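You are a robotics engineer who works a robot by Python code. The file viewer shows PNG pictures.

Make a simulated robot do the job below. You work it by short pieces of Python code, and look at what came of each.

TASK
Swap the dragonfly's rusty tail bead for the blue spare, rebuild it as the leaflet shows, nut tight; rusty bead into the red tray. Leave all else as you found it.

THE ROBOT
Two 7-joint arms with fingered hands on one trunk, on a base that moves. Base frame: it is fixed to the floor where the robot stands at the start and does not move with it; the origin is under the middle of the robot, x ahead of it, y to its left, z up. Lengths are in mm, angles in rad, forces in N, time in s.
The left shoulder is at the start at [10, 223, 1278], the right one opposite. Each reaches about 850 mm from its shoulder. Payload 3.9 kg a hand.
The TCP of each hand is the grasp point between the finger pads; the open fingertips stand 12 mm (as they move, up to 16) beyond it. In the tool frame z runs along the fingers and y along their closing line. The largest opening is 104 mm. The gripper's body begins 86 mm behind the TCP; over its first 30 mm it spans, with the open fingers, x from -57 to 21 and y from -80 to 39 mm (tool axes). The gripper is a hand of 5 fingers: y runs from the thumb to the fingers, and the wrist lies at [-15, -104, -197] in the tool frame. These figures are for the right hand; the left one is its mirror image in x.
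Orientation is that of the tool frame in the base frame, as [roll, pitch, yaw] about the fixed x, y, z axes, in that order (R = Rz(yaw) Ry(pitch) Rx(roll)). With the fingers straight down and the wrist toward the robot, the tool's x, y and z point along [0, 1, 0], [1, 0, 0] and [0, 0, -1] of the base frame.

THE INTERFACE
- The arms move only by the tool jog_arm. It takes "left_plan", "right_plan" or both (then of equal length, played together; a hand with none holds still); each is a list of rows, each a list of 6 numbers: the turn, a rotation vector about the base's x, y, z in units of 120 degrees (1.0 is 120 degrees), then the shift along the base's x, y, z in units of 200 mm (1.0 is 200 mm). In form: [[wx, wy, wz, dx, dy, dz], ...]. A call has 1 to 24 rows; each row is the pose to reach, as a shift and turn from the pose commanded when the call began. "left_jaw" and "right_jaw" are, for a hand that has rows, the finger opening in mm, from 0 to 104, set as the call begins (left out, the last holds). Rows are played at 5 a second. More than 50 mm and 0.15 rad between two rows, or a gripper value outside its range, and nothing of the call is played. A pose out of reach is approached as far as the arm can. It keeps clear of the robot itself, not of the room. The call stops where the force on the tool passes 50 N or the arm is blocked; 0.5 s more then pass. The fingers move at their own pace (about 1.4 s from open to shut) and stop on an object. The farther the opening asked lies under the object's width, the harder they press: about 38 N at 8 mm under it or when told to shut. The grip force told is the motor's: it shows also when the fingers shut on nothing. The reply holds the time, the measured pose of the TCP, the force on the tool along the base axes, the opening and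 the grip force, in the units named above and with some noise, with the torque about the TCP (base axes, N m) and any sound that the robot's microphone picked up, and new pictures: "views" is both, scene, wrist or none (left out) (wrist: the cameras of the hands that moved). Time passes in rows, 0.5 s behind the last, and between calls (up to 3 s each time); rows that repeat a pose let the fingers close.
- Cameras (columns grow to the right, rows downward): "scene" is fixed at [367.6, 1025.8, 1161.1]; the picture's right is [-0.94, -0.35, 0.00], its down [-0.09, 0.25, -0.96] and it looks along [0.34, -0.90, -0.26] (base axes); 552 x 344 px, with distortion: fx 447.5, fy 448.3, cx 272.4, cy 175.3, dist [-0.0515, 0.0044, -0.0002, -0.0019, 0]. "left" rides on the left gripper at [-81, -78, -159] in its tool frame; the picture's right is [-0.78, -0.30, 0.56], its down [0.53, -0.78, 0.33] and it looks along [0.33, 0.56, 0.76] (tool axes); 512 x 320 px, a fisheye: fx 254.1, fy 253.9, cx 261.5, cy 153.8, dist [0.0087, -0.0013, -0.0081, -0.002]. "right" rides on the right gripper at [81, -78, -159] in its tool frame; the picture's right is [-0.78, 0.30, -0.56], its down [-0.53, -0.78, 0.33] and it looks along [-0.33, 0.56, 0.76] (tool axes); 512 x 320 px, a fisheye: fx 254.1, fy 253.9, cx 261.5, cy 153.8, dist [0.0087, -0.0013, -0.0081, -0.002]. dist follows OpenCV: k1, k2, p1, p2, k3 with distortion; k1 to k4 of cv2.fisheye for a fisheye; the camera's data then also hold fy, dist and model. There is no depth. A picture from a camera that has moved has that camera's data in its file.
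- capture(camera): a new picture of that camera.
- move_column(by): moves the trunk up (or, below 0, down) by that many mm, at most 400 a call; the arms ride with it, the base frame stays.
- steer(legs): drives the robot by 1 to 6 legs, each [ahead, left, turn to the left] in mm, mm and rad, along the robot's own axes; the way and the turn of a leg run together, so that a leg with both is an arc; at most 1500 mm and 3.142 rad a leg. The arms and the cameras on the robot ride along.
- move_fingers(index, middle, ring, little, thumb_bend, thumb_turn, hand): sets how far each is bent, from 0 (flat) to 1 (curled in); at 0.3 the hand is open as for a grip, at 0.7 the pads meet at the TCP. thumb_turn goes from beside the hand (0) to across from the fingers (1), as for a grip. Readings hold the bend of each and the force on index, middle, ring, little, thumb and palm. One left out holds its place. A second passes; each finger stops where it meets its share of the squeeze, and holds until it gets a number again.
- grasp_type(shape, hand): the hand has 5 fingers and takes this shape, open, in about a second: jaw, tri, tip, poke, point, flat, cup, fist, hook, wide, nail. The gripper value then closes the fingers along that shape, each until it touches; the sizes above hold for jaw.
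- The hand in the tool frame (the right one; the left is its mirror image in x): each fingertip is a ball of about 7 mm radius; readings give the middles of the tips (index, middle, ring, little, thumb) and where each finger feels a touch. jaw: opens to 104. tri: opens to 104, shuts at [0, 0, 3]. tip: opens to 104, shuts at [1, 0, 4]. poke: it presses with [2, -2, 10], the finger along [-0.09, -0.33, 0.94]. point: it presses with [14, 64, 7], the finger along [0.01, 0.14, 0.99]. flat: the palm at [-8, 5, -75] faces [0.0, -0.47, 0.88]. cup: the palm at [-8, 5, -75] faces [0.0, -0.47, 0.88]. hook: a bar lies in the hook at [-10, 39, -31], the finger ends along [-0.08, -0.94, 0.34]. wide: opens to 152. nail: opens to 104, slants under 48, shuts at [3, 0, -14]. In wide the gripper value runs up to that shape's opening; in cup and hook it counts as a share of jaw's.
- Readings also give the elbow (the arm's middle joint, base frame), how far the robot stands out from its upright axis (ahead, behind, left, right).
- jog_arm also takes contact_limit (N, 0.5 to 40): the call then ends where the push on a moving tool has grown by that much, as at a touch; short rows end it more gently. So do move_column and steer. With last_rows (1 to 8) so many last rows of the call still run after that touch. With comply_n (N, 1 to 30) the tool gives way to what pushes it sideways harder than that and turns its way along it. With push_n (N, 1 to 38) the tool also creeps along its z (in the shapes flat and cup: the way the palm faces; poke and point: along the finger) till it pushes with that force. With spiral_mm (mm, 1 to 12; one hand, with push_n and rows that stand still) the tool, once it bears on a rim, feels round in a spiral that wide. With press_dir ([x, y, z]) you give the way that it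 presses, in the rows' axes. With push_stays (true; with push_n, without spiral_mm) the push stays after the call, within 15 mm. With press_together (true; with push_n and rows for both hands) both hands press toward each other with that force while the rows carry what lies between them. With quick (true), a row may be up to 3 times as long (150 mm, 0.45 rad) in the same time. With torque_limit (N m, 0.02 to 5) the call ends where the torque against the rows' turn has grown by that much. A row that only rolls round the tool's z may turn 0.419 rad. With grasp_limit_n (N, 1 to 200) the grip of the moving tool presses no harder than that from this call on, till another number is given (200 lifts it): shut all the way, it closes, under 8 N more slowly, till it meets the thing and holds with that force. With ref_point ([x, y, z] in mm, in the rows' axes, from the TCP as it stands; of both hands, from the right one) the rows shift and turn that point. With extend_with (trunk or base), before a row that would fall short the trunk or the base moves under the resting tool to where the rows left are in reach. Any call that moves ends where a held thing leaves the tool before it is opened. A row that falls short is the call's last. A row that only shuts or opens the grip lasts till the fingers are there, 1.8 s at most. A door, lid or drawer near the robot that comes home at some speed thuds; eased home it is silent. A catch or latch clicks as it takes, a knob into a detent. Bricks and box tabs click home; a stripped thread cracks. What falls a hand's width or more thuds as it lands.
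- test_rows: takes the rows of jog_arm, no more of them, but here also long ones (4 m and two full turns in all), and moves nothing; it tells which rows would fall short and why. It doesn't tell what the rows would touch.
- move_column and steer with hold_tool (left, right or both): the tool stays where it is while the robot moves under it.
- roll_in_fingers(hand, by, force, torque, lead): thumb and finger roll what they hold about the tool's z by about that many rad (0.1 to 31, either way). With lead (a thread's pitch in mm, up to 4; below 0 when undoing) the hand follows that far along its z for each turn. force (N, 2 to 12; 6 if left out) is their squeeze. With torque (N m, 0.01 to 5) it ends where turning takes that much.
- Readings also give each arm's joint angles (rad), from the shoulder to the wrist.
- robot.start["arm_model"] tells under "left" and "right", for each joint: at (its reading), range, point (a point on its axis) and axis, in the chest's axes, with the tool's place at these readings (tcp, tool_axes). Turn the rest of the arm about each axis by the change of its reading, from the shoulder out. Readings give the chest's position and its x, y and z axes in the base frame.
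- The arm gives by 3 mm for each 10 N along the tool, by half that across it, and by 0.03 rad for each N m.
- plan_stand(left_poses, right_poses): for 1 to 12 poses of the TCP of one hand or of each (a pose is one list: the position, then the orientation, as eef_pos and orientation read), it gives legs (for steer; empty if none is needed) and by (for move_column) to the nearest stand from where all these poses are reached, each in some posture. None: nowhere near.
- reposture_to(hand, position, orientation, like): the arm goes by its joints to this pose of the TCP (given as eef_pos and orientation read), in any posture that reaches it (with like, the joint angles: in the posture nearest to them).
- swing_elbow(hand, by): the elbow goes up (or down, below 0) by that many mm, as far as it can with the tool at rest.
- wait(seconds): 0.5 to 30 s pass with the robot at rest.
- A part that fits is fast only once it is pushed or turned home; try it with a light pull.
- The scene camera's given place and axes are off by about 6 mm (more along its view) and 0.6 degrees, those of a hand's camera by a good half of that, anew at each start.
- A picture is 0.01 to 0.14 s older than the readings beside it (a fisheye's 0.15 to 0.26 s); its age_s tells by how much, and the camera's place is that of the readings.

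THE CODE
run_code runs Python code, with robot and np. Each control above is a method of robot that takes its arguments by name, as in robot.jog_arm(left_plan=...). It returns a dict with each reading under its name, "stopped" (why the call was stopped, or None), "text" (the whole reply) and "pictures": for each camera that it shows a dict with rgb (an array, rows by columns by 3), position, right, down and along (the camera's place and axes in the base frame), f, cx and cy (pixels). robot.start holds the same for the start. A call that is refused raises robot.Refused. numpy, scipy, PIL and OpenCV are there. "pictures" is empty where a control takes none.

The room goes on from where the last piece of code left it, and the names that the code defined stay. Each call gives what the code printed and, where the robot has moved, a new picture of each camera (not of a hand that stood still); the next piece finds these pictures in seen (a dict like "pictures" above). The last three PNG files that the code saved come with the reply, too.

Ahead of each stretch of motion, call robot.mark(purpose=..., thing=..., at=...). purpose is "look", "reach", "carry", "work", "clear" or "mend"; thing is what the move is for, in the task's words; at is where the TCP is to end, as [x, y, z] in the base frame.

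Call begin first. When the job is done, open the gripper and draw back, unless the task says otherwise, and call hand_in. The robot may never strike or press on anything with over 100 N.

Request:
begin()

```text
The code runs in /workdir/runs/start0.
time_s: 0.0
left_eef_pos: [504.3, 147.9, 1060.6]
left_orientation: [-3.139, 0.002, 1.571]
left_ft_force: [-0.2, -0.3, 0.0]
left_moment: [0.05, -0.03, 0.03]
left_finger_gap: 103.7
left_gripper_force: 0.2
left_shape: jaw
left_bend: [0.3, 0.3, 0.3, 0.3, 0.3, 0.97]
left_finger forces: [0.1, 0.0, 0.0, 0.0, 0.1, 0.0]
left_fingertips: [[-5.8, 58.6, 3.8], [11.3, 59.2, 4.0], [27.9, 59.9, -0.1], [43.1, 57.3, -19.2], [0.2, -58.7, 2.3]]
left_joint angles: [1.096, 0.663, -1.026, 1.929, 0.721, -1.587, 1.011]
left_elbow: [252.7, 414.0, 1163.5]
right_eef_pos: [403.5, -302.4, 995.8]
right_orientation: [-3.14, 0.0, 1.57]
right_ft_force: [-0.2, 1.0, 0.3]
right_moment: [0.0, -0.01, 0.0]
right_finger_gap: 103.5
right_gripper_force: 0.1
right_shape: jaw
right_bend: [0.3, 0.3, 0.3, 0.3, 0.3, 0.97]
right_finger forces: [0.1, 0.1, 0.1, 0.0, 0.0, 0.0]
right_fingertips: [[6.1, 58.0, 3.1], [-10.7, 58.8, 4.3], [-28.4, 58.8, -0.8], [-43.5, 57.0, -18.6], [0.3, -59.4, 2.5]]
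right_joint angles: [0.176, 0.389, 0.133, 2.231, 0.415, -1.761, 0.14]
right_elbow: [83.6, -353.9, 983.7]
trunk travel left (down, up): [-391.0, 0.0]
robot x, y, heading: [-1.4, -0.9, 0.004]
stands out: [579.0, 300.0, 487.0, 415.0]
chest position: [-28.6, -2.0, 1276.5]
chest axes: [[1.0, 0.0, -0.0011], [0.0, 1.0, 0.0002], [0.0011, -0.0002, 1.0]]
at 0 s; pictures: scene, right, left
```

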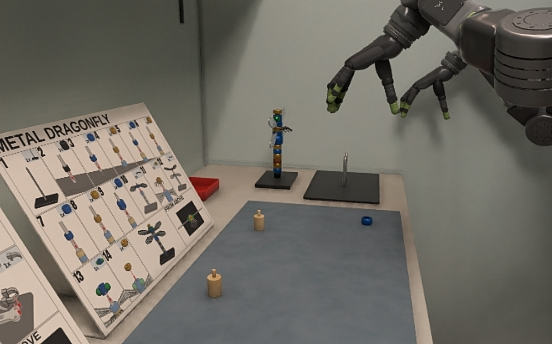

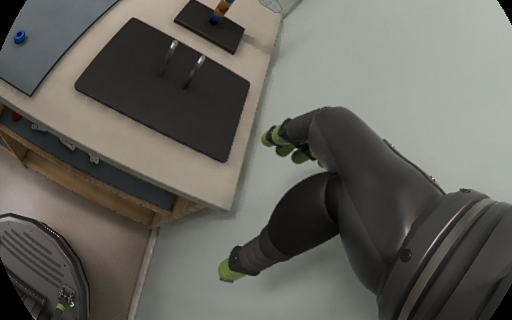

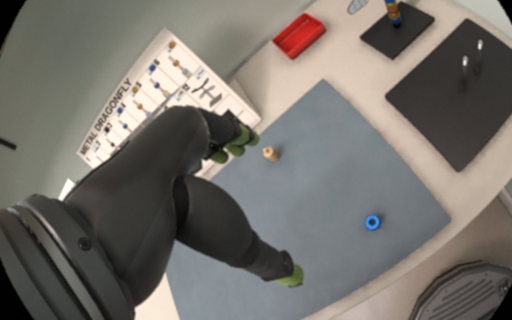

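```python
from PIL import Image
import cv2, os
print(robot.start.keys())
for k,v in robot.start['pictures'].items():
    print(k,{a:b for a,b in v.items() if a!='rgb'})
def save(img,name,box=None,s=3):
    im=Image.fromarray(img)
    if box: im=im.crop(box)
    im=im.resize((int(im.width*s),int(im.height*s)),Image.LANCZOS)
    im.save(name)
P=robot.start['pictures']
save(P['scene']['rgb'],'a.png',(0,90,230,344),5)
save(P['scene']['rgb'],'b.png',(230,90,410,240),6)
save(P['left']['rgb'],'c.png',None,3)
print(robot.start['arm_model'])
```

```text
dict_keys(['stopped', 'text', 'time_s', 'left_eef_pos', 'left_orientation', 'left_ft_force', 'left_moment', 'left_finger_gap', 'left_gripper_force', 'left_shape', 'left_bend', 'left_finger forces', 'left_fingertips', 'left_joint angles', 'left_elbow', 'right_eef_pos', 'right_orientation', 'right_ft_force', 'right_moment', 'right_finger_gap', 'right_gripper_force', 'right_shape', 'right_bend', 'right_finger forces', 'right_fingertips', 'right_joint angles', 'right_elbow', 'trunk travel left (down, up)', 'robot x, y, heading', 'stands out', 'chest position', 'chest axes', 'pictures', 'arm_model'])
scene {'position': array([ 367.6, 1025.8, 1161.1]), 'right': array([-0.9367, -0.3501,  0.    ]), 'down': array([-0.0926,  0.2477, -0.9644]), 'along': array([ 0.3376, -0.9034, -0.2644]), 'f': 447.5, 'cx': 272.4, 'cy': 175.3, 'fy': 448.3, 'dist': array([-0.0515,  0.0044, -0.0002, -0.0019,  0.    ]), 'model': 'radial', 'age_s': 0.098}
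right {'position': array([ 326. , -220.8, 1155.2]), 'right': array([ 0.2968, -0.7772,  0.5548]), 'down': array([-0.7779, -0.5338, -0.3316]), 'along': array([ 0.554 , -0.3331, -0.763 ]), 'f': 254.1, 'cx': 261.5, 'cy': 153.8, 'fy': 253.9, 'dist': array([ 0.0087, -0.0013, -0.0081, -0.002 ]), 'model': 'fisheye', 'age_s': 0.213}
left {'position': array([ 423.6,   66.1, 1219.2]), 'right': array([-0.2965, -0.7765, -0.5561]), 'down': array([-0.7771,  0.5346, -0.3321]), 'along': array([ 0.5552,  0.3337, -0.762 ]), 'f': 254.1, 'cx': 261.5, 'cy': 153.8, 'fy': 253.9, 'dist': array([ 0.0087, -0.0013, -0.0081, -0.002 ]), 'model': 'fisheye', 'age_s': 0.211}
{'left': {'at': [1.09694, 0.6641, -1.02608, 1.92876, 0.72117, -1.58633, 1.0102], 'range': [[-1.15192, 2.96706], [-0.40143, 2.56563], [-2.56563, 2.56563], [0.03491, 2.51327], [-2.86234, 2.86234], [-2.00713, 2.00713], [-3.00197, 3.00197]], 'point': [[38.7, 153.8, 0.6], [38.7, 223.3, 0.6], [107.6, 283.9, -34.7], [282.5, 411.7, -112.5], [340.7, 336.6, -85.5], [426.1, 162.5, -17.0], [459.2, 162.5, -60.9]], 'axis': [[0.0, -1.0, 0.0002], [0.4555, 0.0002, 0.8902], [-0.7011, -0.6162, 0.3588], [-0.1052, -0.4083, -0.9068], [-0.415, 0.8467, -0.3331], [-0.6758, -0.532, -0.5103], [-0.6026, 0.0001, 0.798]], 'slides': [False, False, False, False, False, False, False], 'tcp': [530.7, 147.5, -214.1], 'tool_axes': [[-0.0001, 1.0, -0.0002], [1.0, 0.0001, 0.001], [0.001, -0.0002, -1.0]]}, 'right': {'at': [0.17698, 0.38956, 0.13334, 2.23053, 0.41521, -1.76016, 0.13893], 'range': [[-1.15192, 2.96706], [-0.40143, 2.56563], [-2.56563, 2.56563], [0.03491, 2.51327], [-2.86234, 2.86234], [-2.00713, 2.00713], [-3.00197, 3.00197]], 'point': [[38.7, -153.3, 0.7], [38.7, -222.8, 0.7], [54.8, -260.2, -88.8], [111.7, -349.7, -293.1], [190.4, -344.1, -233.5], [326.7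, -316.2, -82.1], [359.9, -316.2, -126.1]], 'axis': [[0.0, -1.0, 0.0002], [-0.9842, 0.0, -0.1771], [0.1638, -0.3799, -0.9104], [-0.1975, -0.9168, 0.3471], [0.6633, 0.1357, 0.736], [0.1105, -0.9904, 0.083], [0.602, 0.0002, -0.7985]], 'slides': [False, False, False, False, False, False, False], 'tcp': [431.2, -301.1, -279.4], 'tool_axes': [[0.0001, 1.0, 0.0003], [1.0, -0.0001, 0.0002], [0.0002, 0.0003, -1.0]]}}
at 0 s; pictures: a.png, b.png, c.png
```

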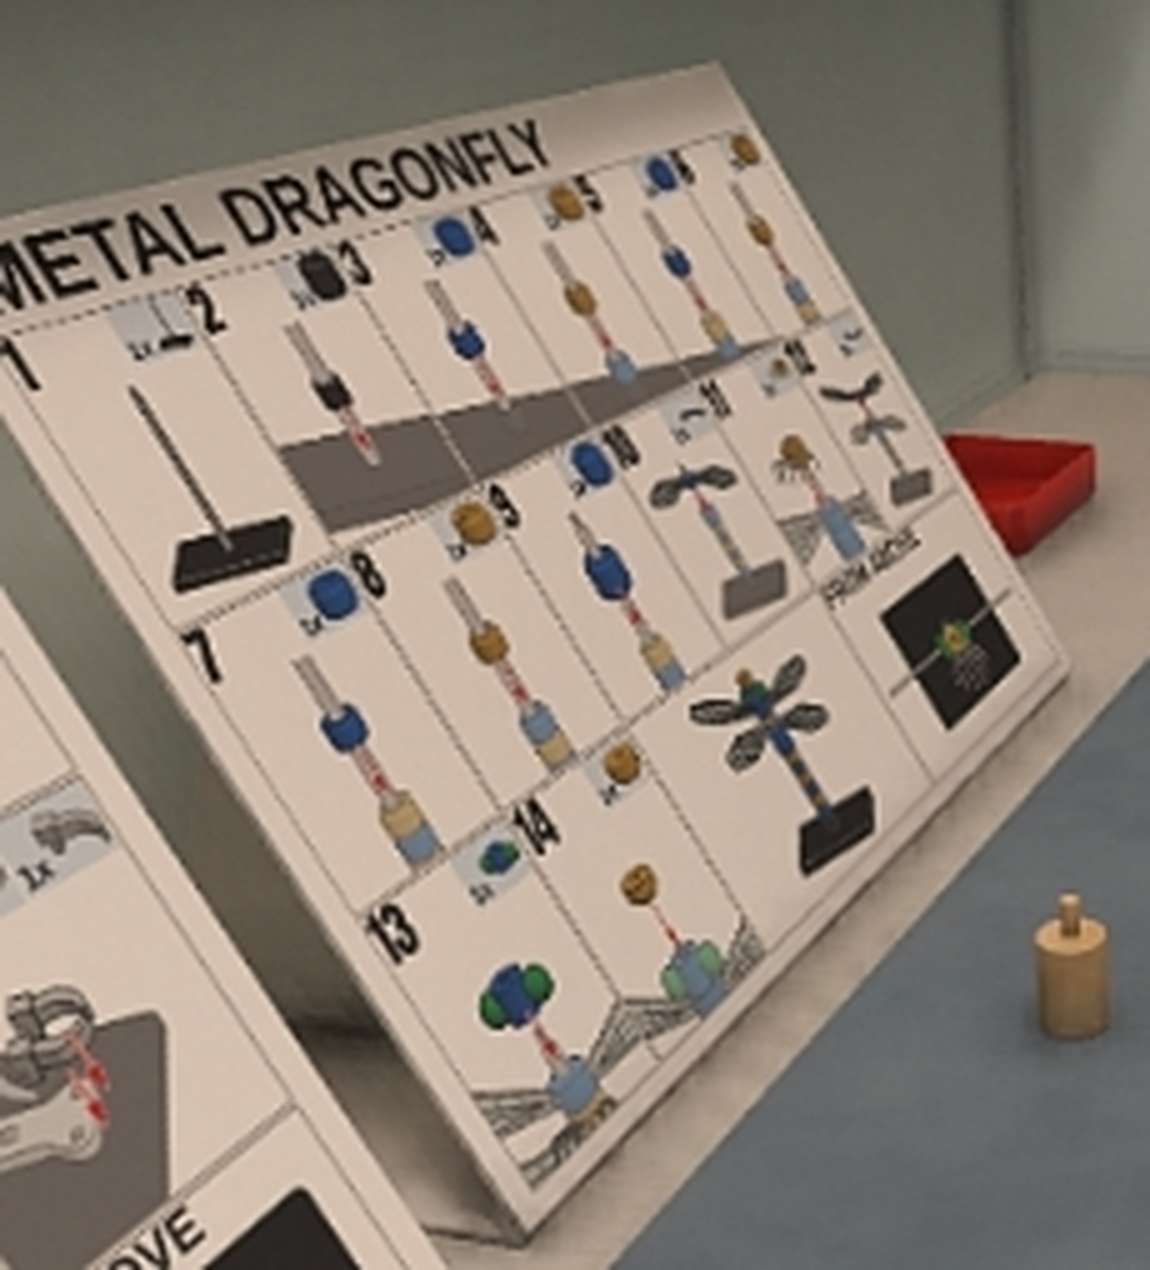

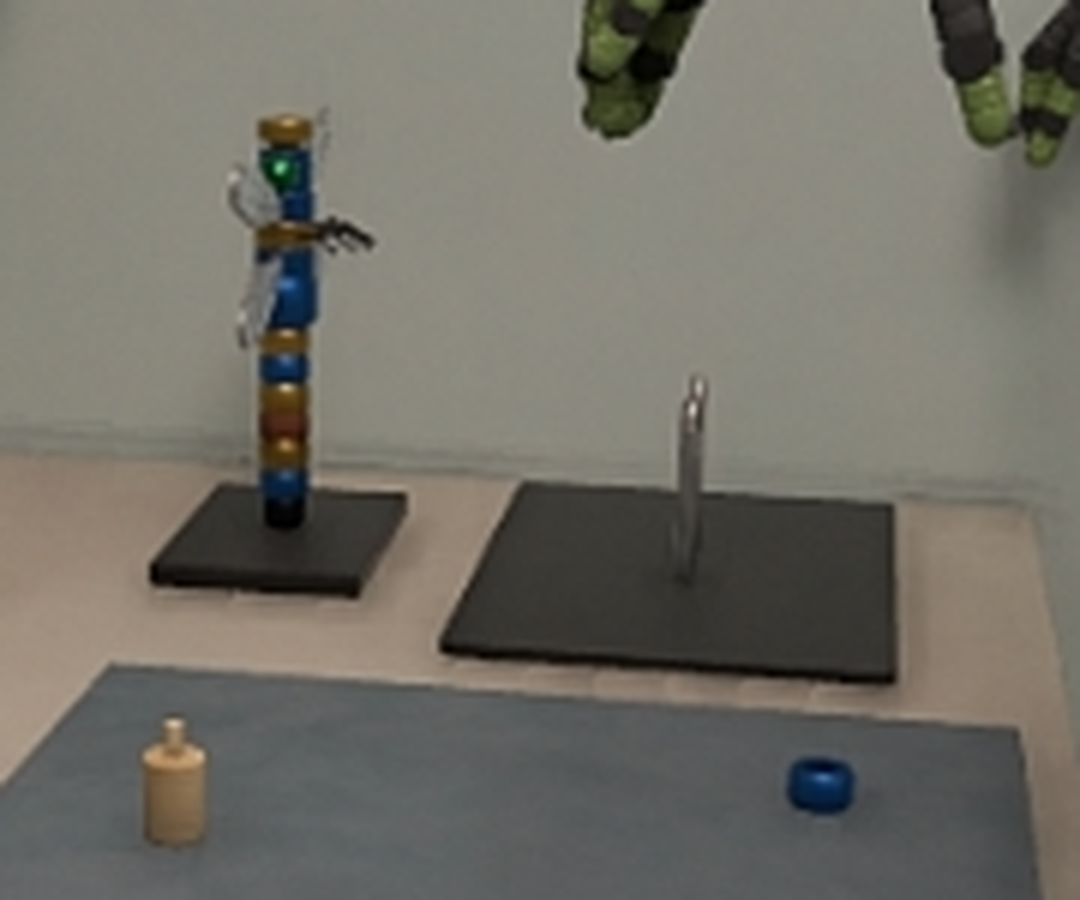

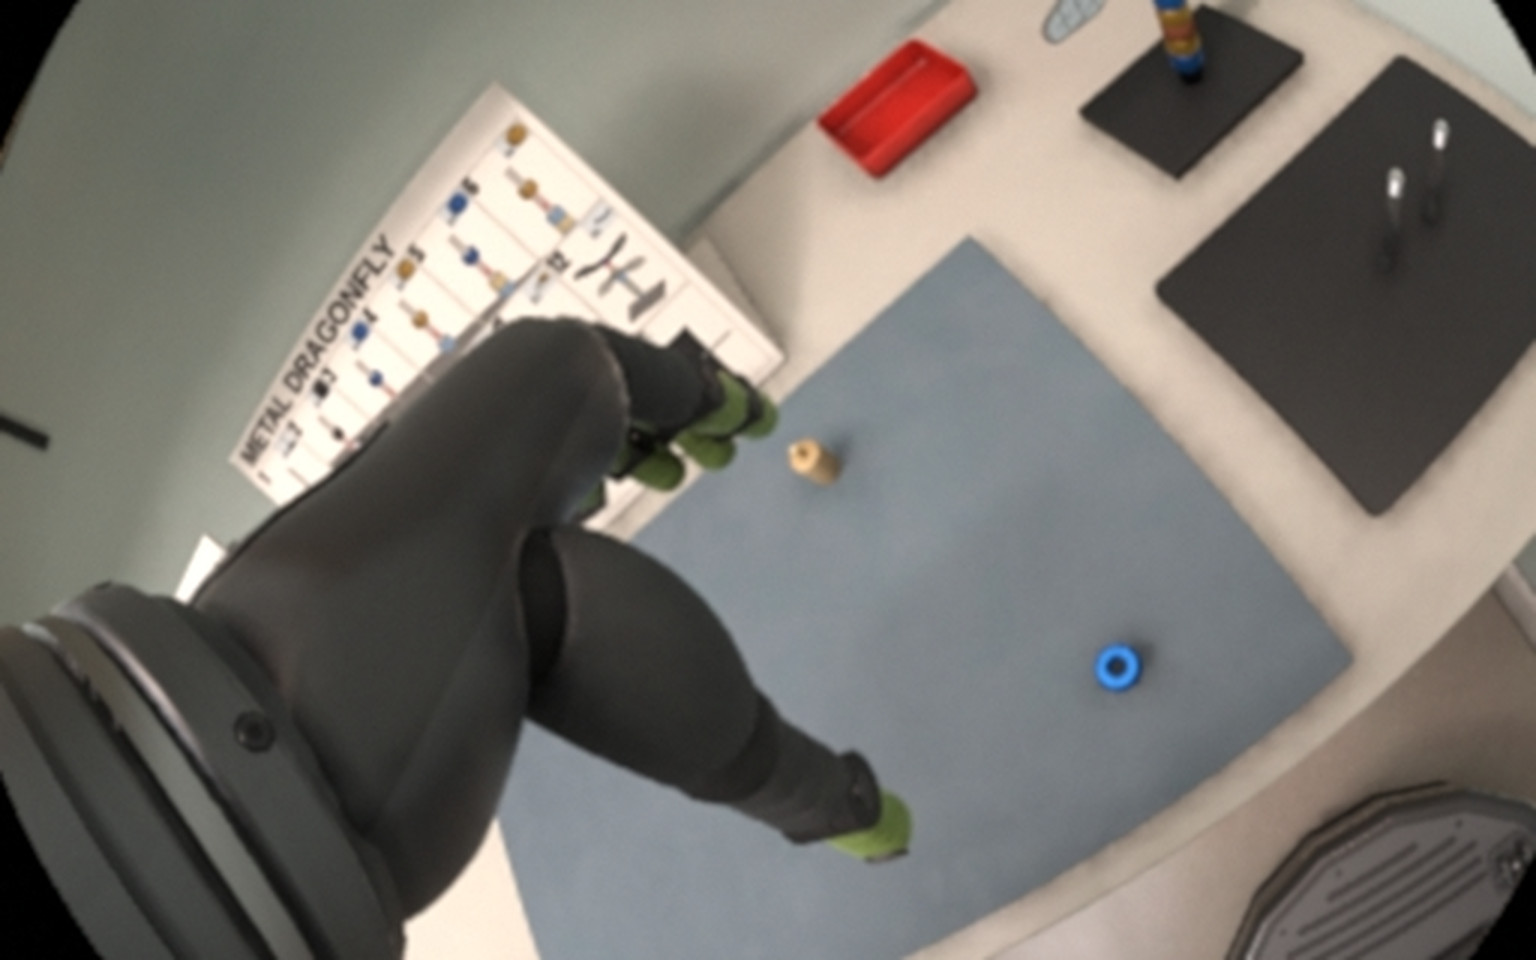

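```python
def avg(cam,n=8):
    ims=[];p=None
    for i in range(n):
        r=robot.capture(camera=cam)
        p=r['pictures'][cam]
        ims.append(p['rgb'].astype(float))
    p=dict(p); p['rgb']=np.clip(np.mean(ims,0),0,255).astype(np.uint8)
    return p
def KD(p):
    K=np.array([[p['f'],0,p['cx']],[0,p.get('fy',p['f']),p['cy']],[0,0,1.]])
    return K,np.array(p['dist'],float)
def Rc(p): return np.array([p['right'],p['down'],p['along']],float).T
def ray(p,uv):
    K,D=KD(p); pt=np.array(uv,float).reshape(-1,1,2)
    if p['model']=='fisheye':
        xy=(pt[:,0,:]-K[:2,2])/np.array([K[0,0],K[1,1]])
        td=np.linalg.norm(xy,axis=1); t=td.copy()
        for i in range(20):
            t=td/(1+D[0]*t**2+D[1]*t**4+D[2]*t**6+D[3]*t**8)
        d=np.c_[xy/np.maximum(td,1e-9)[:,None]*np.sin(t)[:,None],np.cos(t)]
    else:
        n=cv2.undistortPoints(pt,K,D)[:,0,:]
        d=np.c_[n,np.ones(len(n))]
    d=d@Rc(p).T; d/=np.linalg.norm(d,axis=1)[:,None]
    return d[0] if np.ndim(uv)==1 else d
def proj(p,X):
    K,D=KD(p); Xc=(np.array(X,float).reshape(-1,3)-p['position'])@Rc(p)
    if p['model']=='fisheye':
        r=np.linalg.norm(Xc[:,:2],axis=1); t=np.arctan2(r,Xc[:,2])
        td=t*(1+D[0]*t**2+D[1]*t**4+D[2]*t**6+D[3]*t**8)
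        uv=Xc[:,:2]/np.maximum(r,1e-9)[:,None]*td[:,None]*np.array([K[0,0],K[1,1]])+K[:2,2]
    else:
        uv=cv2.projectPoints(Xc,np.zeros(3),np.zeros(3),K,D)[0][:,0,:]
    return uv[0] if np.ndim(X)==1 else uv
def tri(*obs):
    A=np.zeros((3,3));b=np.zeros(3)
    for p,uv in obs:
        d=ray(p,uv);M=np.eye(3)-np.outer(d,d);A+=M;b+=M@p['position']
    X=np.linalg.solve(A,b)
    res=[round(float(np.linalg.norm(np.cross(ray(p,uv),X-p['position']))),1) for p,uv in obs]
    return X.round(1),res
def onz(p,uv,z):
    d=ray(p,uv); return p['position']+d*(z-p['position'][2])/d[2]
S0=avg('scene');L0=avg('left');R0=avg('right')
save(S0['rgb'],'a.png',(250,95,320,195),12)
save(R0['rgb'],'b.png',(0,0,300,240),5)
save(L0['rgb'],'c.png',(250,0,512,260),5)
print(robot.capture(camera='scene')['time_s'] if 'time_s' in robot.capture(camera='scene') else None)
```

```text
None
at 0 s; pictures: a.png, b.png, c.png
```

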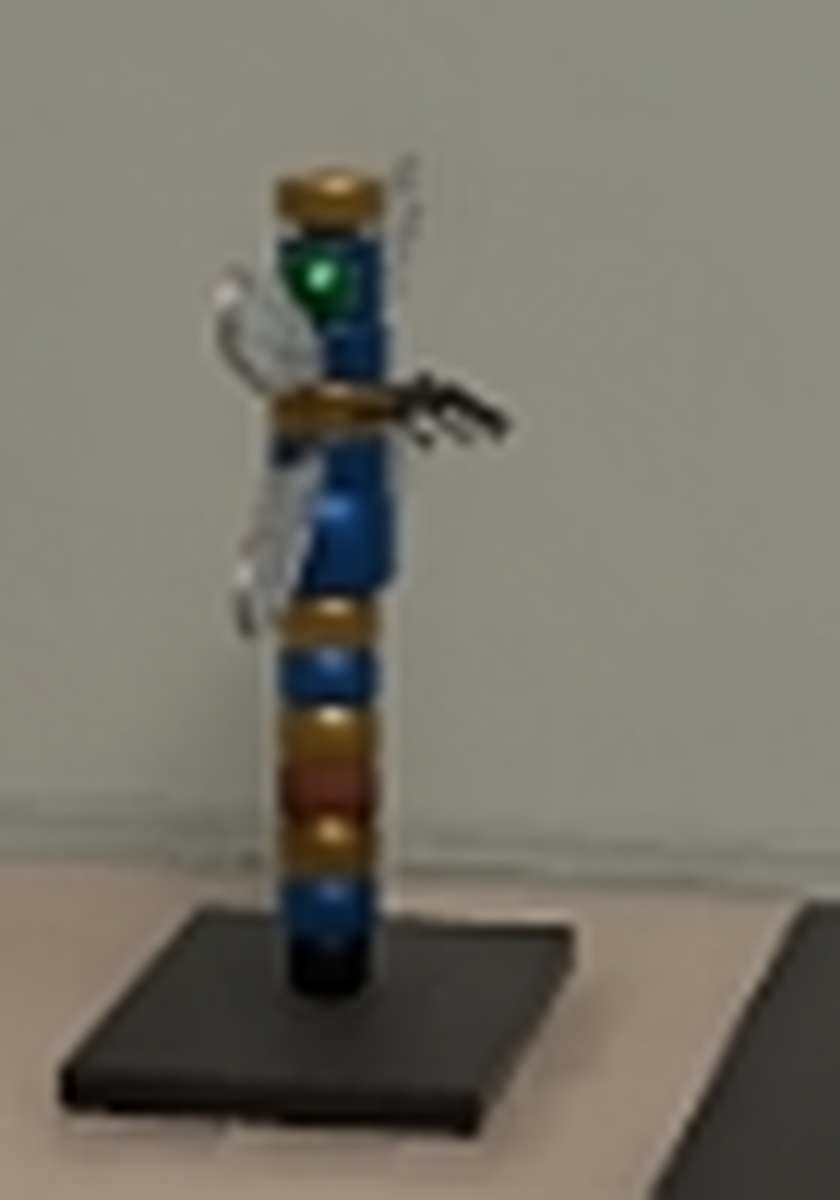

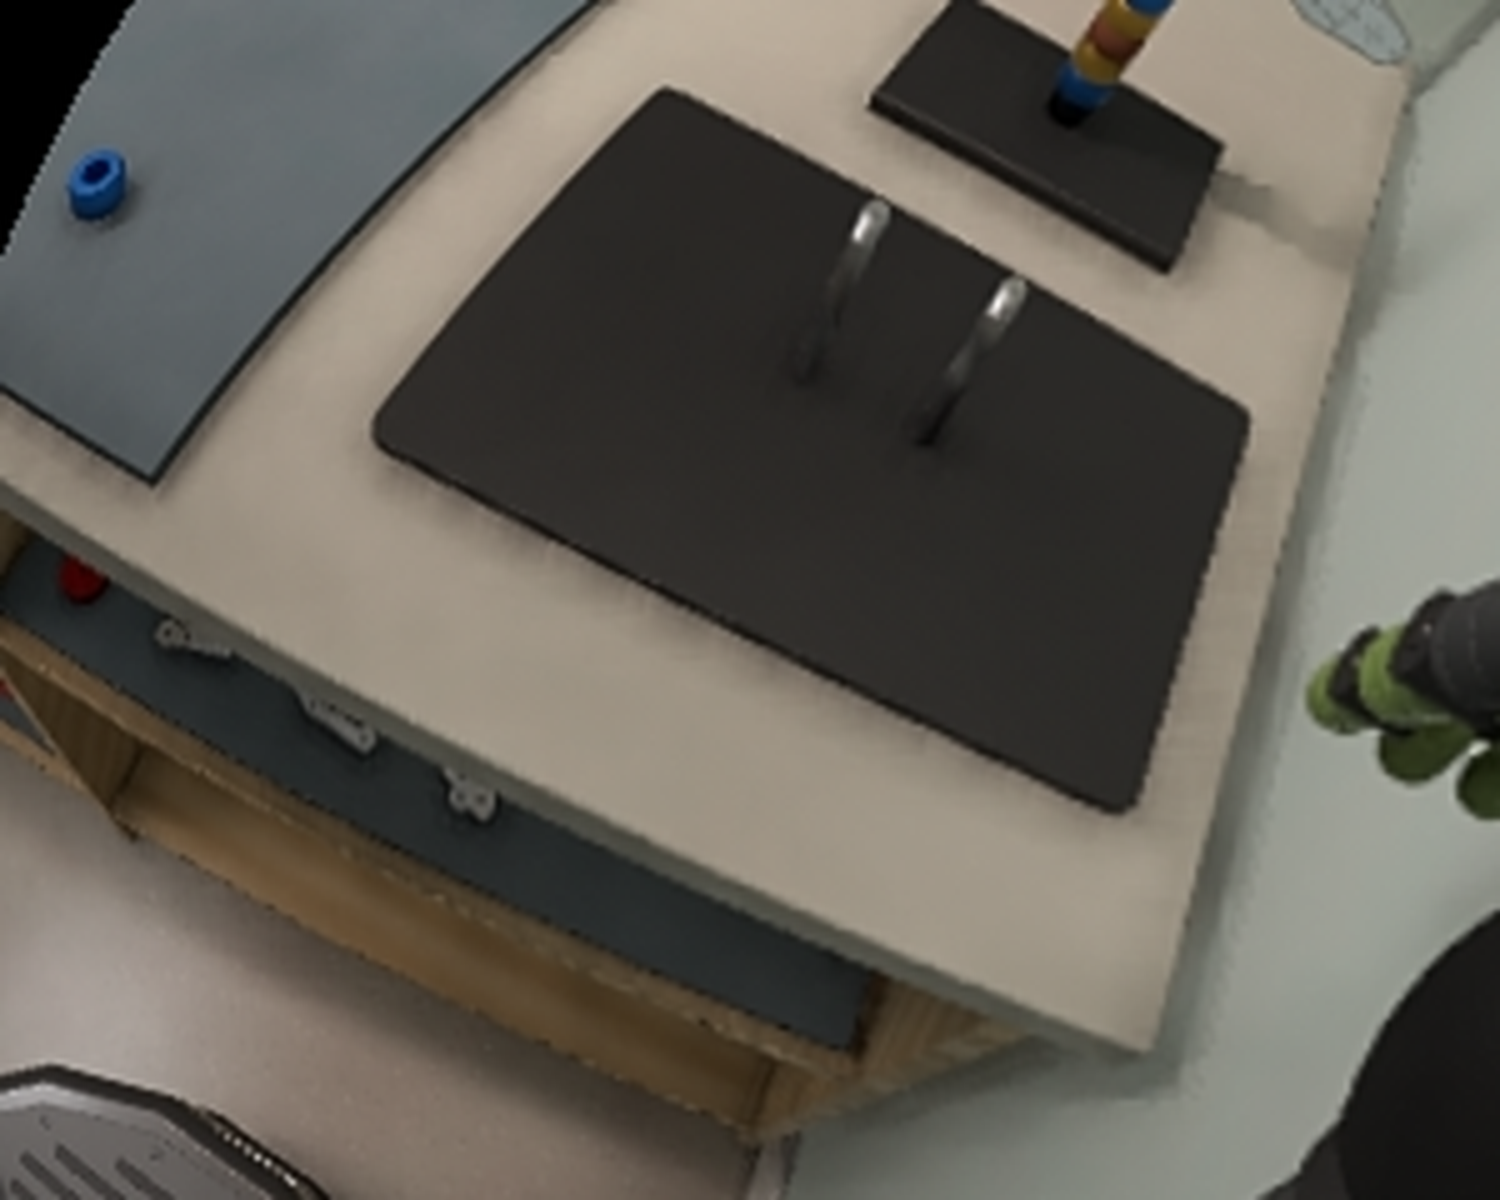

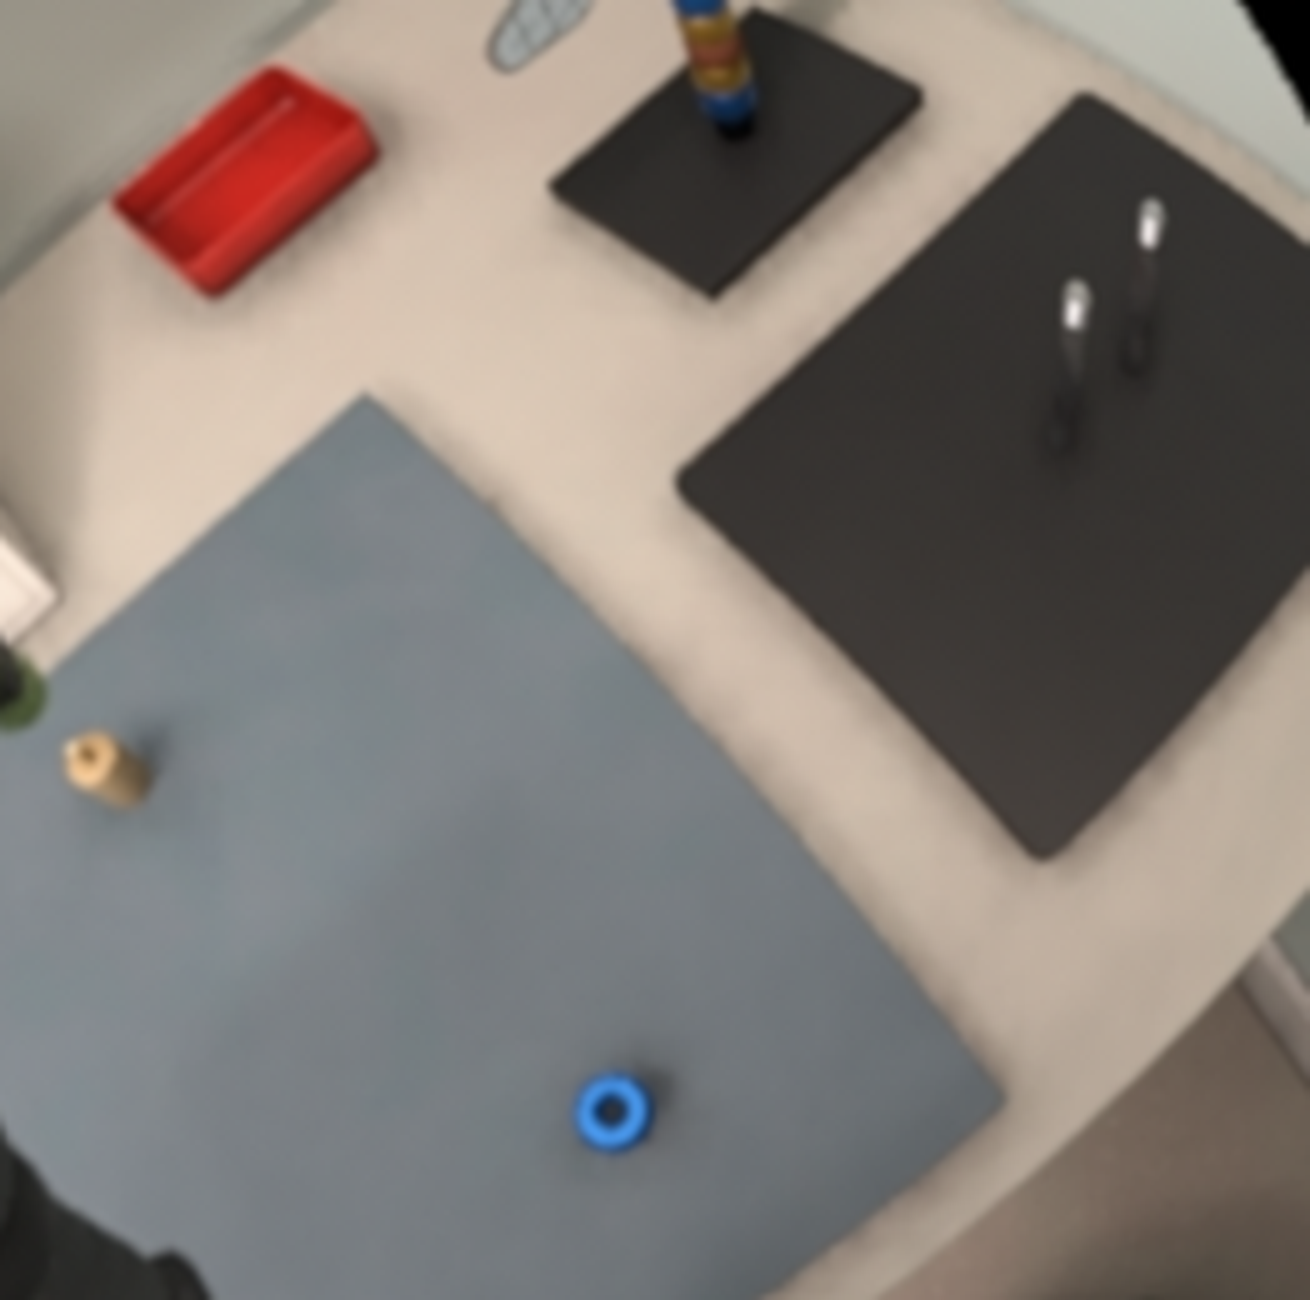

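```python
def U(x,y,x0,y0,s): return (x0+x/s-0.5,y0+y/s-0.5)
r=lambda x,y:(R0,U(x,y,0,0,5)); l=lambda x,y:(L0,U(x,y,250,0,5)); s=lambda x,y:(S0,U(x,y,230,90,6)); s2=lambda x,y:(S0,U(x,y,250,95,12))
print('spare top',tri(r(98,172),l(610,1110),s(820,768)))
print('mat corner near',tri(r(152,480),l(1005,1100),s(1018,730)))
print('mat corner far',tri(l(366,395),s(110,664)))
print('pin1 tip',tri(r(878,203),l(1077,285),s(692,398)))
print('pin2 tip',tri(r(1016,280),l(1152,203),s(698,378)))
print('pin1 base',tri(r(805,375),l(1060,440),s(686,580)))
print('plate c',tri(r(666,88),l(678,480),s(441,645)), tri(r(372,428),l(1043,858),s(896,675)), tri(r(1250,412),l(1085,93),s(522,484)), tri(r(1130,808),s(894,505)))
print('stand corners',tri(r(870,97),l(714,290),s2(480,1100)),tri(r(1170,262),l(922,95),s2(575,928)),tri(r(1222,146),l(757,8),s2(203,905)),tri(l(550,185),s2(60,1068)))
print('rusty',tri(r(1115,40),l(716,52),s2(328,790)))
print('black',tri(r(1068,110),l(735,124),s2(328,972)))
print('peg top',tri(l(75,750),s(174,722)),tri(l(122,785),s(175,838)))
print('wing tipL',tri(l(495,68),s2(245,625)))
print('tray',tri(l(378,148),(S0,(219,178))))
save(S0['rgb'],'a.png',(150,150,420,344),5)
save(S0['rgb'],'b.png',(0,190,110,344),7)
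```

```text
spare top (array([492.7, 109.5, 819.3]), [0.4, 1.9, 1.6])
mat corner near (array([4.316e+02, 1.000e-01, 8.048e+02]), [0.5, 2.2, 1.9])
mat corner far (array([797.6,  50.9, 805.1]), [0.1, 0.1])
pin1 tip (array([ 595.9, -148.7,  893.7]), [2.4, 3.3, 1.9])
pin2 tip (array([ 602.6, -195.7,  893.5]), [2.9, 4.4, 2.6])
pin1 base (array([ 596.1, -150. ,  807.6]), [2.0, 2.8, 1.5])
plate c (array([674.9, -24.5, 805. ]), [2.3, 2.6, 1.4]) (array([486.8, -49.5, 806.1]), [1.6, 2.0, 1.2]) (array([ 711.6, -293.9,  807.4]), [2.9, 4.3, 2.1]) (array([ 524.9, -317.9,  806.7]), [1.1, 1.1])
stand corners (array([732.5, -87.7, 809.9]), [3.2, 3.5, 1.3]) (array([ 754.4, -230.4,  812.2]), [3.0, 3.0, 1.5]) (array([ 850.1, -216.5,  812.8]), [3.9, 3.8, 1.3]) (array([832.6, -75.3, 810.5]), [0.5, 0.5])
rusty (array([ 792.6, -152.7,  861.2]), [2.7, 2.0, 1.9])
black (array([ 793.2, -152.7,  817. ]), [3.1, 3.0, 1.0])
peg top (array([699. , 219.7, 848.2]), [0.6, 0.6]) (array([699.1, 222.4, 807.4]), [0.9, 0.9])
wing tipL (array([780.8, -57. , 923.6]), [2.3, 2.3])
tray (array([913.2, -27.8, 825.7]), [6.1, 6.1])
at 0 s; pictures: a.png, b.png
```

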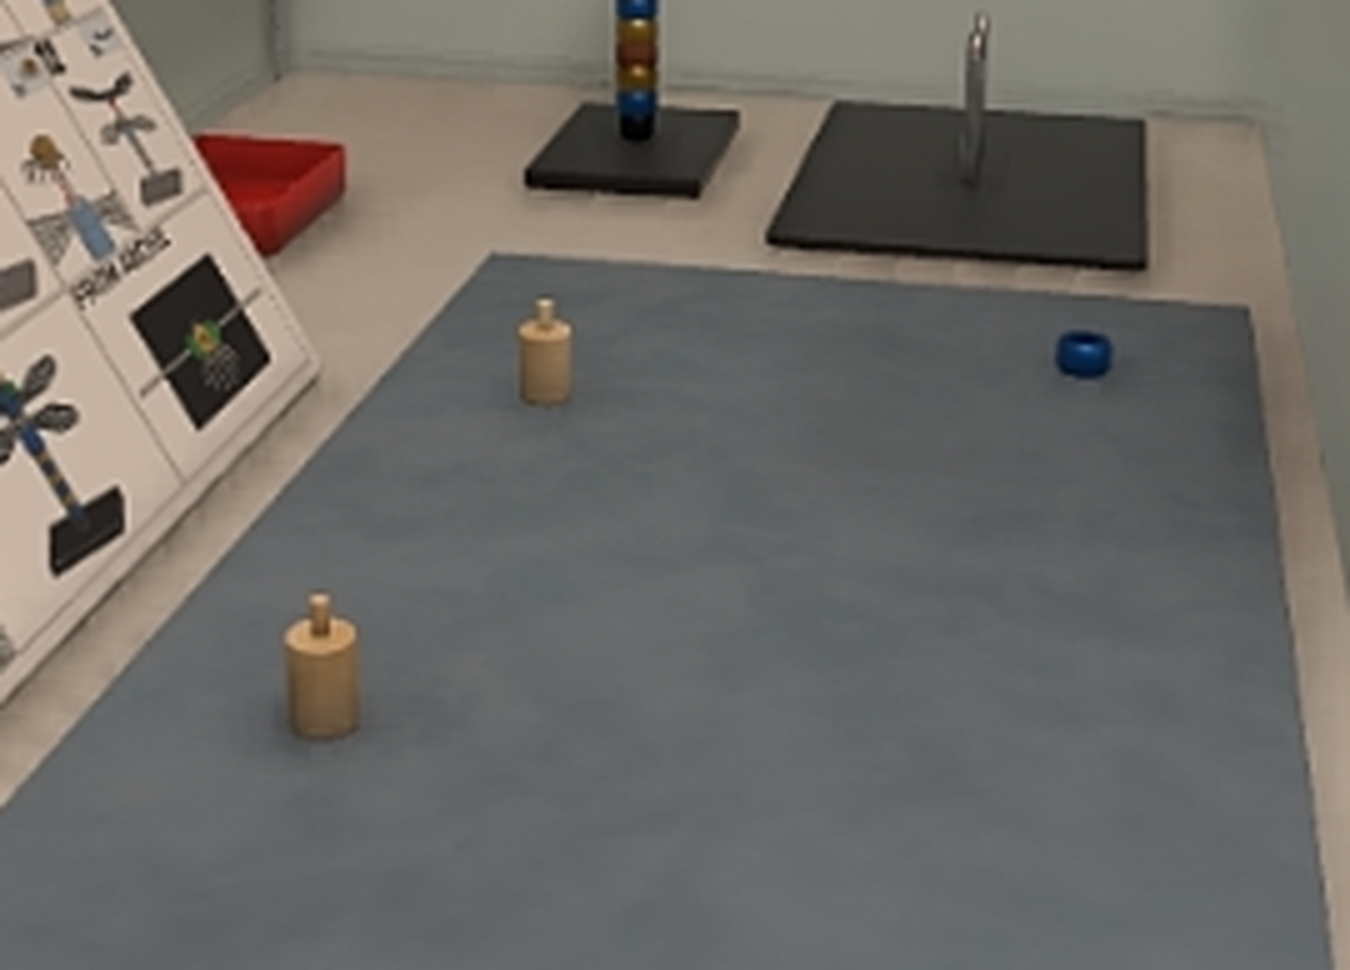

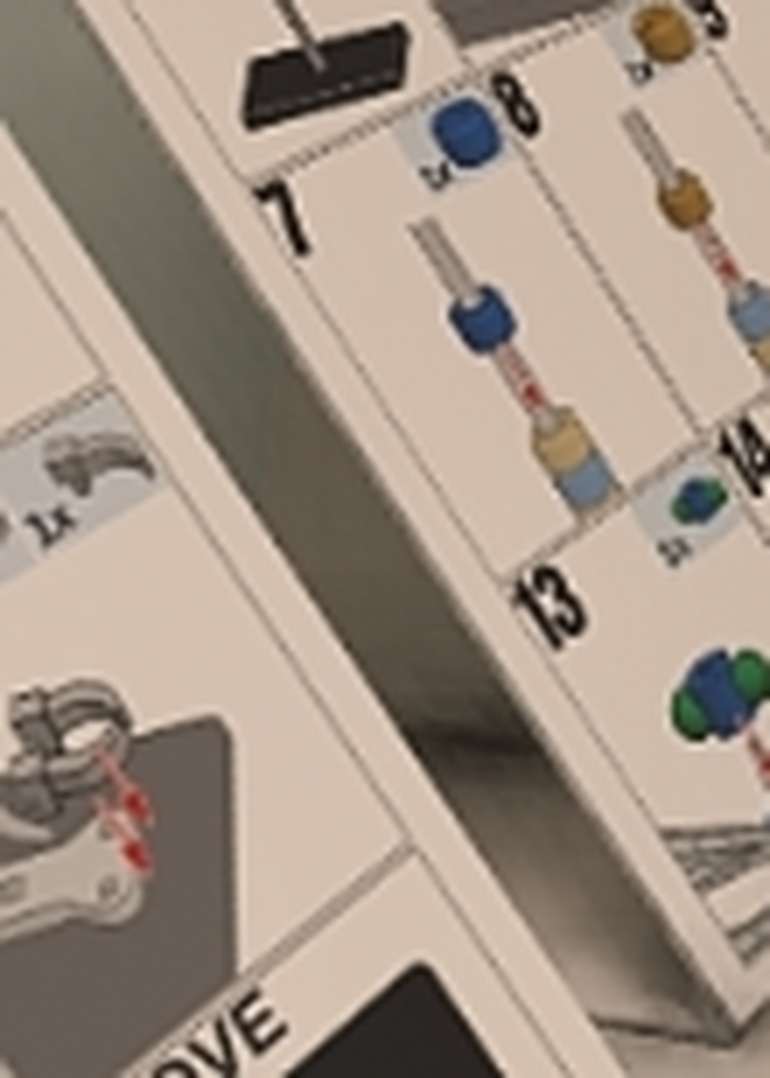

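```python
np.set_printoptions(suppress=True,precision=1,linewidth=160)
print('table near right corner',onz(*r(1150,1045),800),'far right',onz(*r(1412,85),800), 'front edge',onz(*r(0,478),800),onz(*r(600,790),800))
print('front edge L',onz(*l(1310,885),800),onz(*l(765,1295),800))
print('scene far corner',onz(S0,U(280,75,150,150,5),800),onz(S0,U(1255,120,150,150,5),800))
for n,uv in dict(a=(112,203),b=(272,66),c=(362,118),d=(205,262)).items(): print('tray',n,onz(*l(*uv),825))
print('tray bottom',onz(*l(378,155),800),onz(*l(212,298),800))
print('tray scene', tri(l(362,118),(S0,U(345,143,150,150,5))),tri(l(212,298),(S0,U(270,255,150,150,5))))
print('peg2 base front',onz(S0,U(323,722,150,150,5),805),'peg1',onz(S0,U(546,396,150,150,5),805))
print('leaflet corners',onz(S0,U(320,378,150,150,5),800),onz(S0,U(530,1235,0,90,5),800), tri((S0,U(718,62,0,90,5)),(L0,U(497,85,0,0,3))))
print('cabinet floor corner',onz(*r(760,1135),0),onz(*r(130,835),0), 'wall floor', onz(*r(745,1199),0), 'base rim', onz(*r(50,1068),250),onz(*r(200,1110),250),onz(*r(320,1190),250))
# heights along rod
def zat(p,uv,xy):
    d=ray(p,uv);t=np.dot(np.array(xy)-p['position'][:2],d[:2])/np.dot(d[:2],d[:2]);return p['position']+t*d
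for n,y in dict(top=178,nut=200,head=280,uh=355,legs=410,lh=462,th=540,g3=620,b2=676,g2=735,rust=790,g1=847,b1=905,blk=962).items():
    print(n,zat(*s2(329,y),(793,-152.7)))
save(R0['rgb'],'a.png',None,3)
```

```text
table near right corner [ 461.  -358.1  800. ] far right [1049.1 -277.4  800. ] front edge [400.9  53.9 800. ] [ 439.6 -175.3  800. ]
front edge L [ 423.1 -129.6  800. ] [416.1  92.9 800. ]
scene far corner [1086.2 -257.5  800. ] [ 462.2 -367.5  800. ]
tray a [998.8  93.2 825. ]
tray b [1013.6  -21.8  825. ]
tray c [930.6 -33.2 825. ]
tray d [910.7  73.  825. ]
tray bottom [930.5 -30.6 800. ] [915.4  81.6 800. ]
tray scene (array([922.1, -31.9, 829.6]), [1.6, 1.6]) (array([908.3,  81.2, 802.7]), [2.5, 2.5])
peg2 base front [665.4 484.2 805. ] peg1 [701.1 215.6 805. ]
leaflet corners [805.5 219.6 800. ] [753.1 626.3 800. ] (array([ 951.8,  238.1, 1063.4]), [1.2, 1.2])
cabinet floor corner [ 498.  -355.1    0. ] [402.  284.3   0. ] wall floor [ 439.9 -367.9    0. ] base rim [217.9 139.8 250. ] [264.4  24.7 250. ] [268.2 -75.3 250. ]
top [ 794.3 -152.2 1008.3]
nut [ 794.3 -152.2 1003.2]
head [ 794.3 -152.2  984.6]
uh [ 794.2 -152.3  966.9]
legs [ 794.2 -152.3  953.9]
lh [ 794.2 -152.3  941.6]
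th [ 794.1 -152.3  922.9]
g3 [ 794.1 -152.3  903.6]
b2 [ 794.1 -152.3  890.1]
g2 [ 794.  -152.3  875.7]
rust [ 794.  -152.3  862.2]
g1 [ 794.  -152.4  848.1]
b1 [ 793.9 -152.4  833.7]
blk [ 793.9 -152.4  819.5]
at 0 s; pictures: a.png
```

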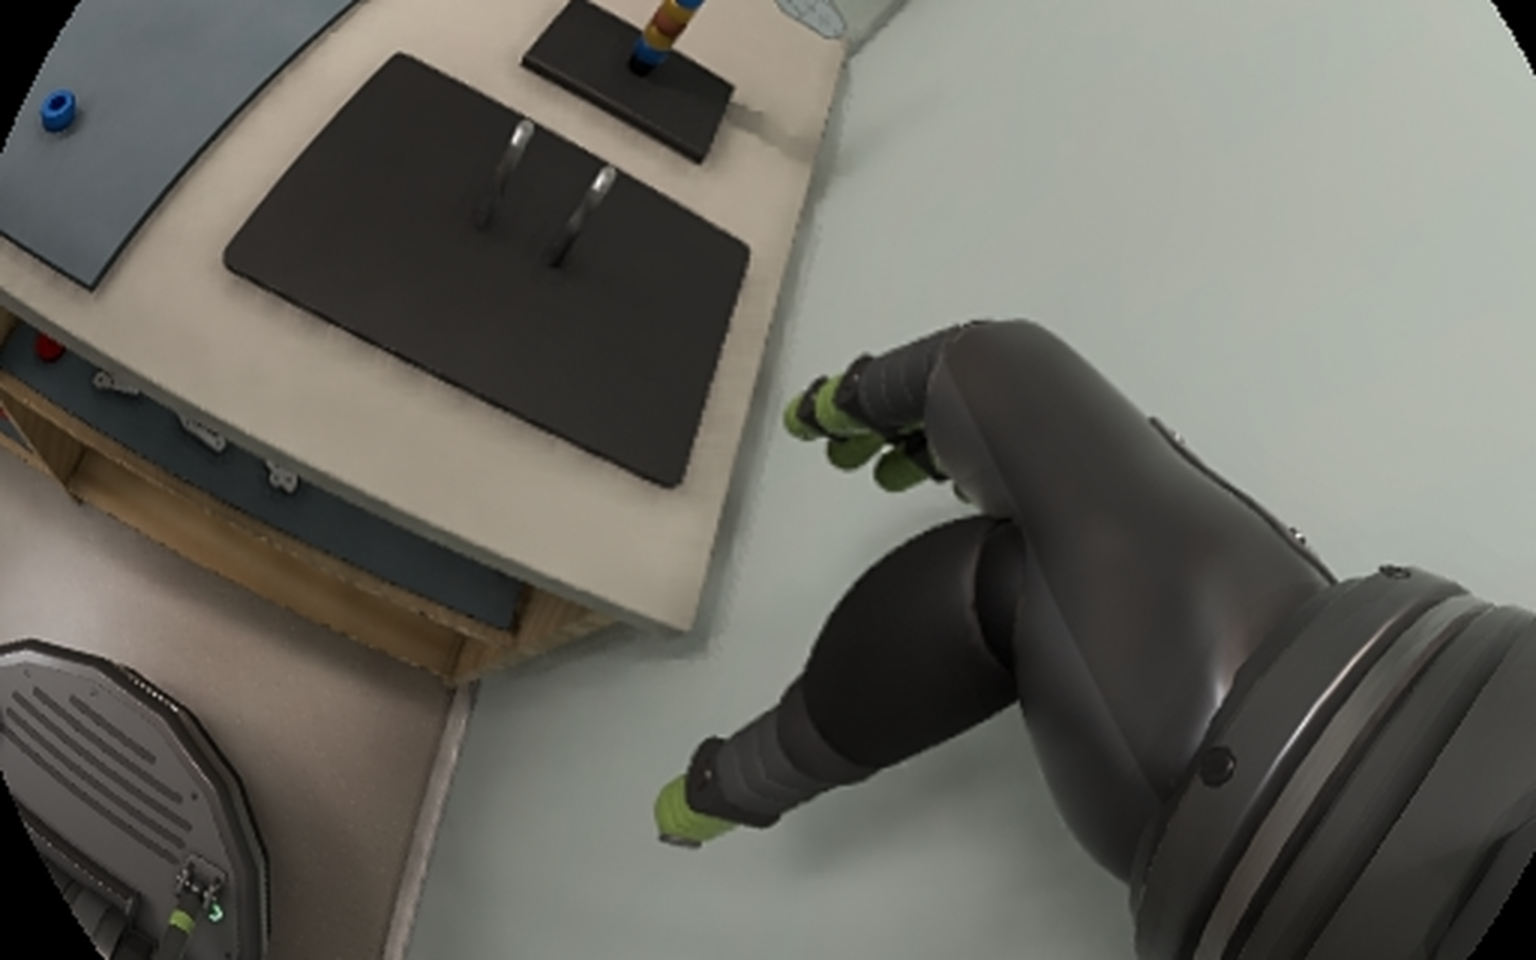

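```python
from scipy.spatial.transform import Rotation as Ro
from scipy.optimize import least_squares
Rdown=np.array([[0,1,0],[1,0,0],[0,0,-1.]]).T
def Rz(a): return Ro.from_euler('z',a,degrees=True).as_matrix()
def Rl(phi,tilt=0):
    # left hand: closing line at azimuth phi, hand leaning to its little-finger side by tilt
    return Rz(phi)@Ro.from_euler('x',-tilt,degrees=True).as_matrix()@Rdown
def pose(p,R): return list(map(float,p))+list(Ro.from_matrix(R).as_euler('xyz'))
print(Rl(8,30).round(2)*10)
rod=np.array([793,-152.7])
PL=[pose([*rod,1003],Rl(8)),pose([*rod,1050],Rl(8)),pose([*rod,862],Rl(8,30)),pose([*rod,1040],Rl(8,30)),pose([700,220,845],Rl(8)),pose([665,484,845],Rl(8)),pose([493,110,812],Rl(8,30))]
def show(r): print({k:v for k,v in r.items() if k not in('pictures',)})
show(robot.plan_stand(left_poses=PL))
show(robot.plan_stand(left_poses=PL+[pose([950,30,815],Rl(8,30))]))
show(robot.plan_stand(left_poses=PL+[pose([945,30,815],Rl(50,40))]))
show(robot.plan_stand(left_poses=[pose([945,30,815],Rl(50,40))]))
```

```text
[[-1.2  9.9  0.7]
 [ 8.6  1.4 -5. ]
 [-5.   0.  -8.7]]
{'stopped': None, 'text': 'legs: [[150.0, -75.0, 0.0], [0.0, 0.0, -0.524]]\nby: -100.0', 'legs': [[150.0, -75.0, 0.0], [0.0, 0.0, -0.524]], 'by': -100.0}
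{'stopped': None, 'text': 'legs: [[150.0, -75.0, 0.0], [0.0, 0.0, -0.524]]\nby: -100.0', 'legs': [[150.0, -75.0, 0.0], [0.0, 0.0, -0.524]], 'by': -100.0}
{'stopped': None, 'text': 'legs: [[150.0, -75.0, 0.0], [0.0, 0.0, -0.524]]\nby: -100.0', 'legs': [[150.0, -75.0, 0.0], [0.0, 0.0, -0.524]], 'by': -100.0}
{'stopped': None, 'text': 'legs: [[150.0, 0.0, 0.0], [0.0, 0.0, -0.262]]\nby: -300.0', 'legs': [[150.0, 0.0, 0.0], [0.0, 0.0, -0.262]], 'by': -300.0}
at 0 s; pictures: scene
```

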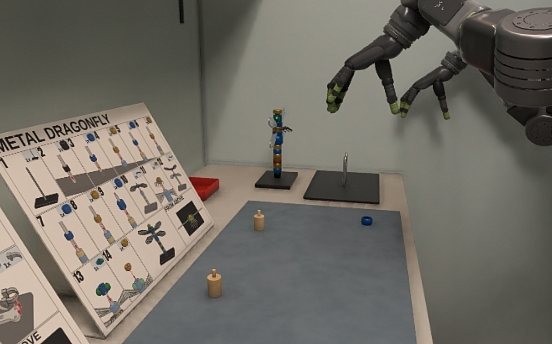

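```python
save(R0['rgb'],'a.png',(0,190,130,320),8)
save(L0['rgb'],'b.png',(390,220,512,320),8)
print(tri((R0,U(205,880,0,0,3)),(L0,U(1510,860,0,0,3))))
for z in (150,200,250,300):
    pts=[onz(R0,U(x,y,0,0,3),z)[:2] for x,y in [(0,648),(32,640),(122,665),(190,710),(245,785),(270,860),(268,955)]]+[onz(L0,U(x,y,0,0,3),z)[:2] for x,y in [(1225,955),(1255,880),(1315,820),(1390,790),(1440,782)]]
    print(z,[tuple(np.round(p).astype(int)) for p in pts]); print([int(np.hypot(*p)) for p in pts])
save(S0['rgb'],'c.png',(300,0,552,200),5)
```

```text
(array([ 109.6, -164. ,  267.4]), [3.1, 3.1])
150 [(np.int64(169), np.int64(216)), (np.int64(209), np.int64(178)), (np.int64(260), np.int64(50)), (np.int64(265), np.int64(-55)), (np.int64(222), np.int64(-157)), (np.int64(153), np.int64(-222)), (np.int64(35), np.int64(-262)), (np.int64(168), np.int64(207)), (np.int64(247), np.int64(134)), (np.int64(281), np.int64(32)), (np.int64(261), np.int64(-73)), (np.int64(230), np.int64(-139))]
[274, 273, 265, 270, 271, 269, 264, 266, 281, 282, 270, 268]
200 [(np.int64(177), np.int64(194)), (np.int64(214), np.int64(158)), (np.int64(264), np.int64(37)), (np.int64(268), np.int64(-63)), (np.int64(227), np.int64(-160)), (np.int64(161), np.int64(-222)), (np.int64(50), np.int64(-260)), (np.int64(180), np.int64(201)), (np.int64(255), np.int64(131)), (np.int64(287), np.int64(34)), (np.int64(268), np.int64(-67)), (np.int64(239), np.int64(-130))]
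[262, 266, 266, 275, 277, 273, 264, 269, 287, 289, 276, 271]
250 [(np.int64(185), np.int64(172)), (np.int64(220), np.int64(138)), (np.int64(267), np.int64(23)), (np.int64(271), np.int64(-71)), (np.int64(232), np.int64(-163)), (np.int64(170), np.int64(-221)), (np.int64(64), np.int64(-258)), (np.int64(192), np.int64(194)), (np.int64(264), np.int64(128)), (np.int64(294), np.int64(35)), (np.int64(276), np.int64(-60)), (np.int64(248), np.int64(-120))]
[252, 259, 267, 279, 283, 279, 265, 272, 293, 296, 282, 275]
300 [(np.int64(192), np.int64(151)), (np.int64(226), np.int64(118)), (np.int64(270), np.int64(10)), (np.int64(274), np.int64(-80)), (np.int64(237), np.int64(-166)), (np.int64(178), np.int64(-221)), (np.int64(79), np.int64(-256)), (np.int64(204), np.int64(187)), (np.int64(272), np.int64(125)), (np.int64(301), np.int64(37)), (np.int64(284), np.int64(-54)), (np.int64(257), np.int64(-110))]
[244, 255, 270, 285, 289, 284, 267, 276, 299, 302, 288, 279]
at 0 s; pictures: a.png, b.png, c.png
```

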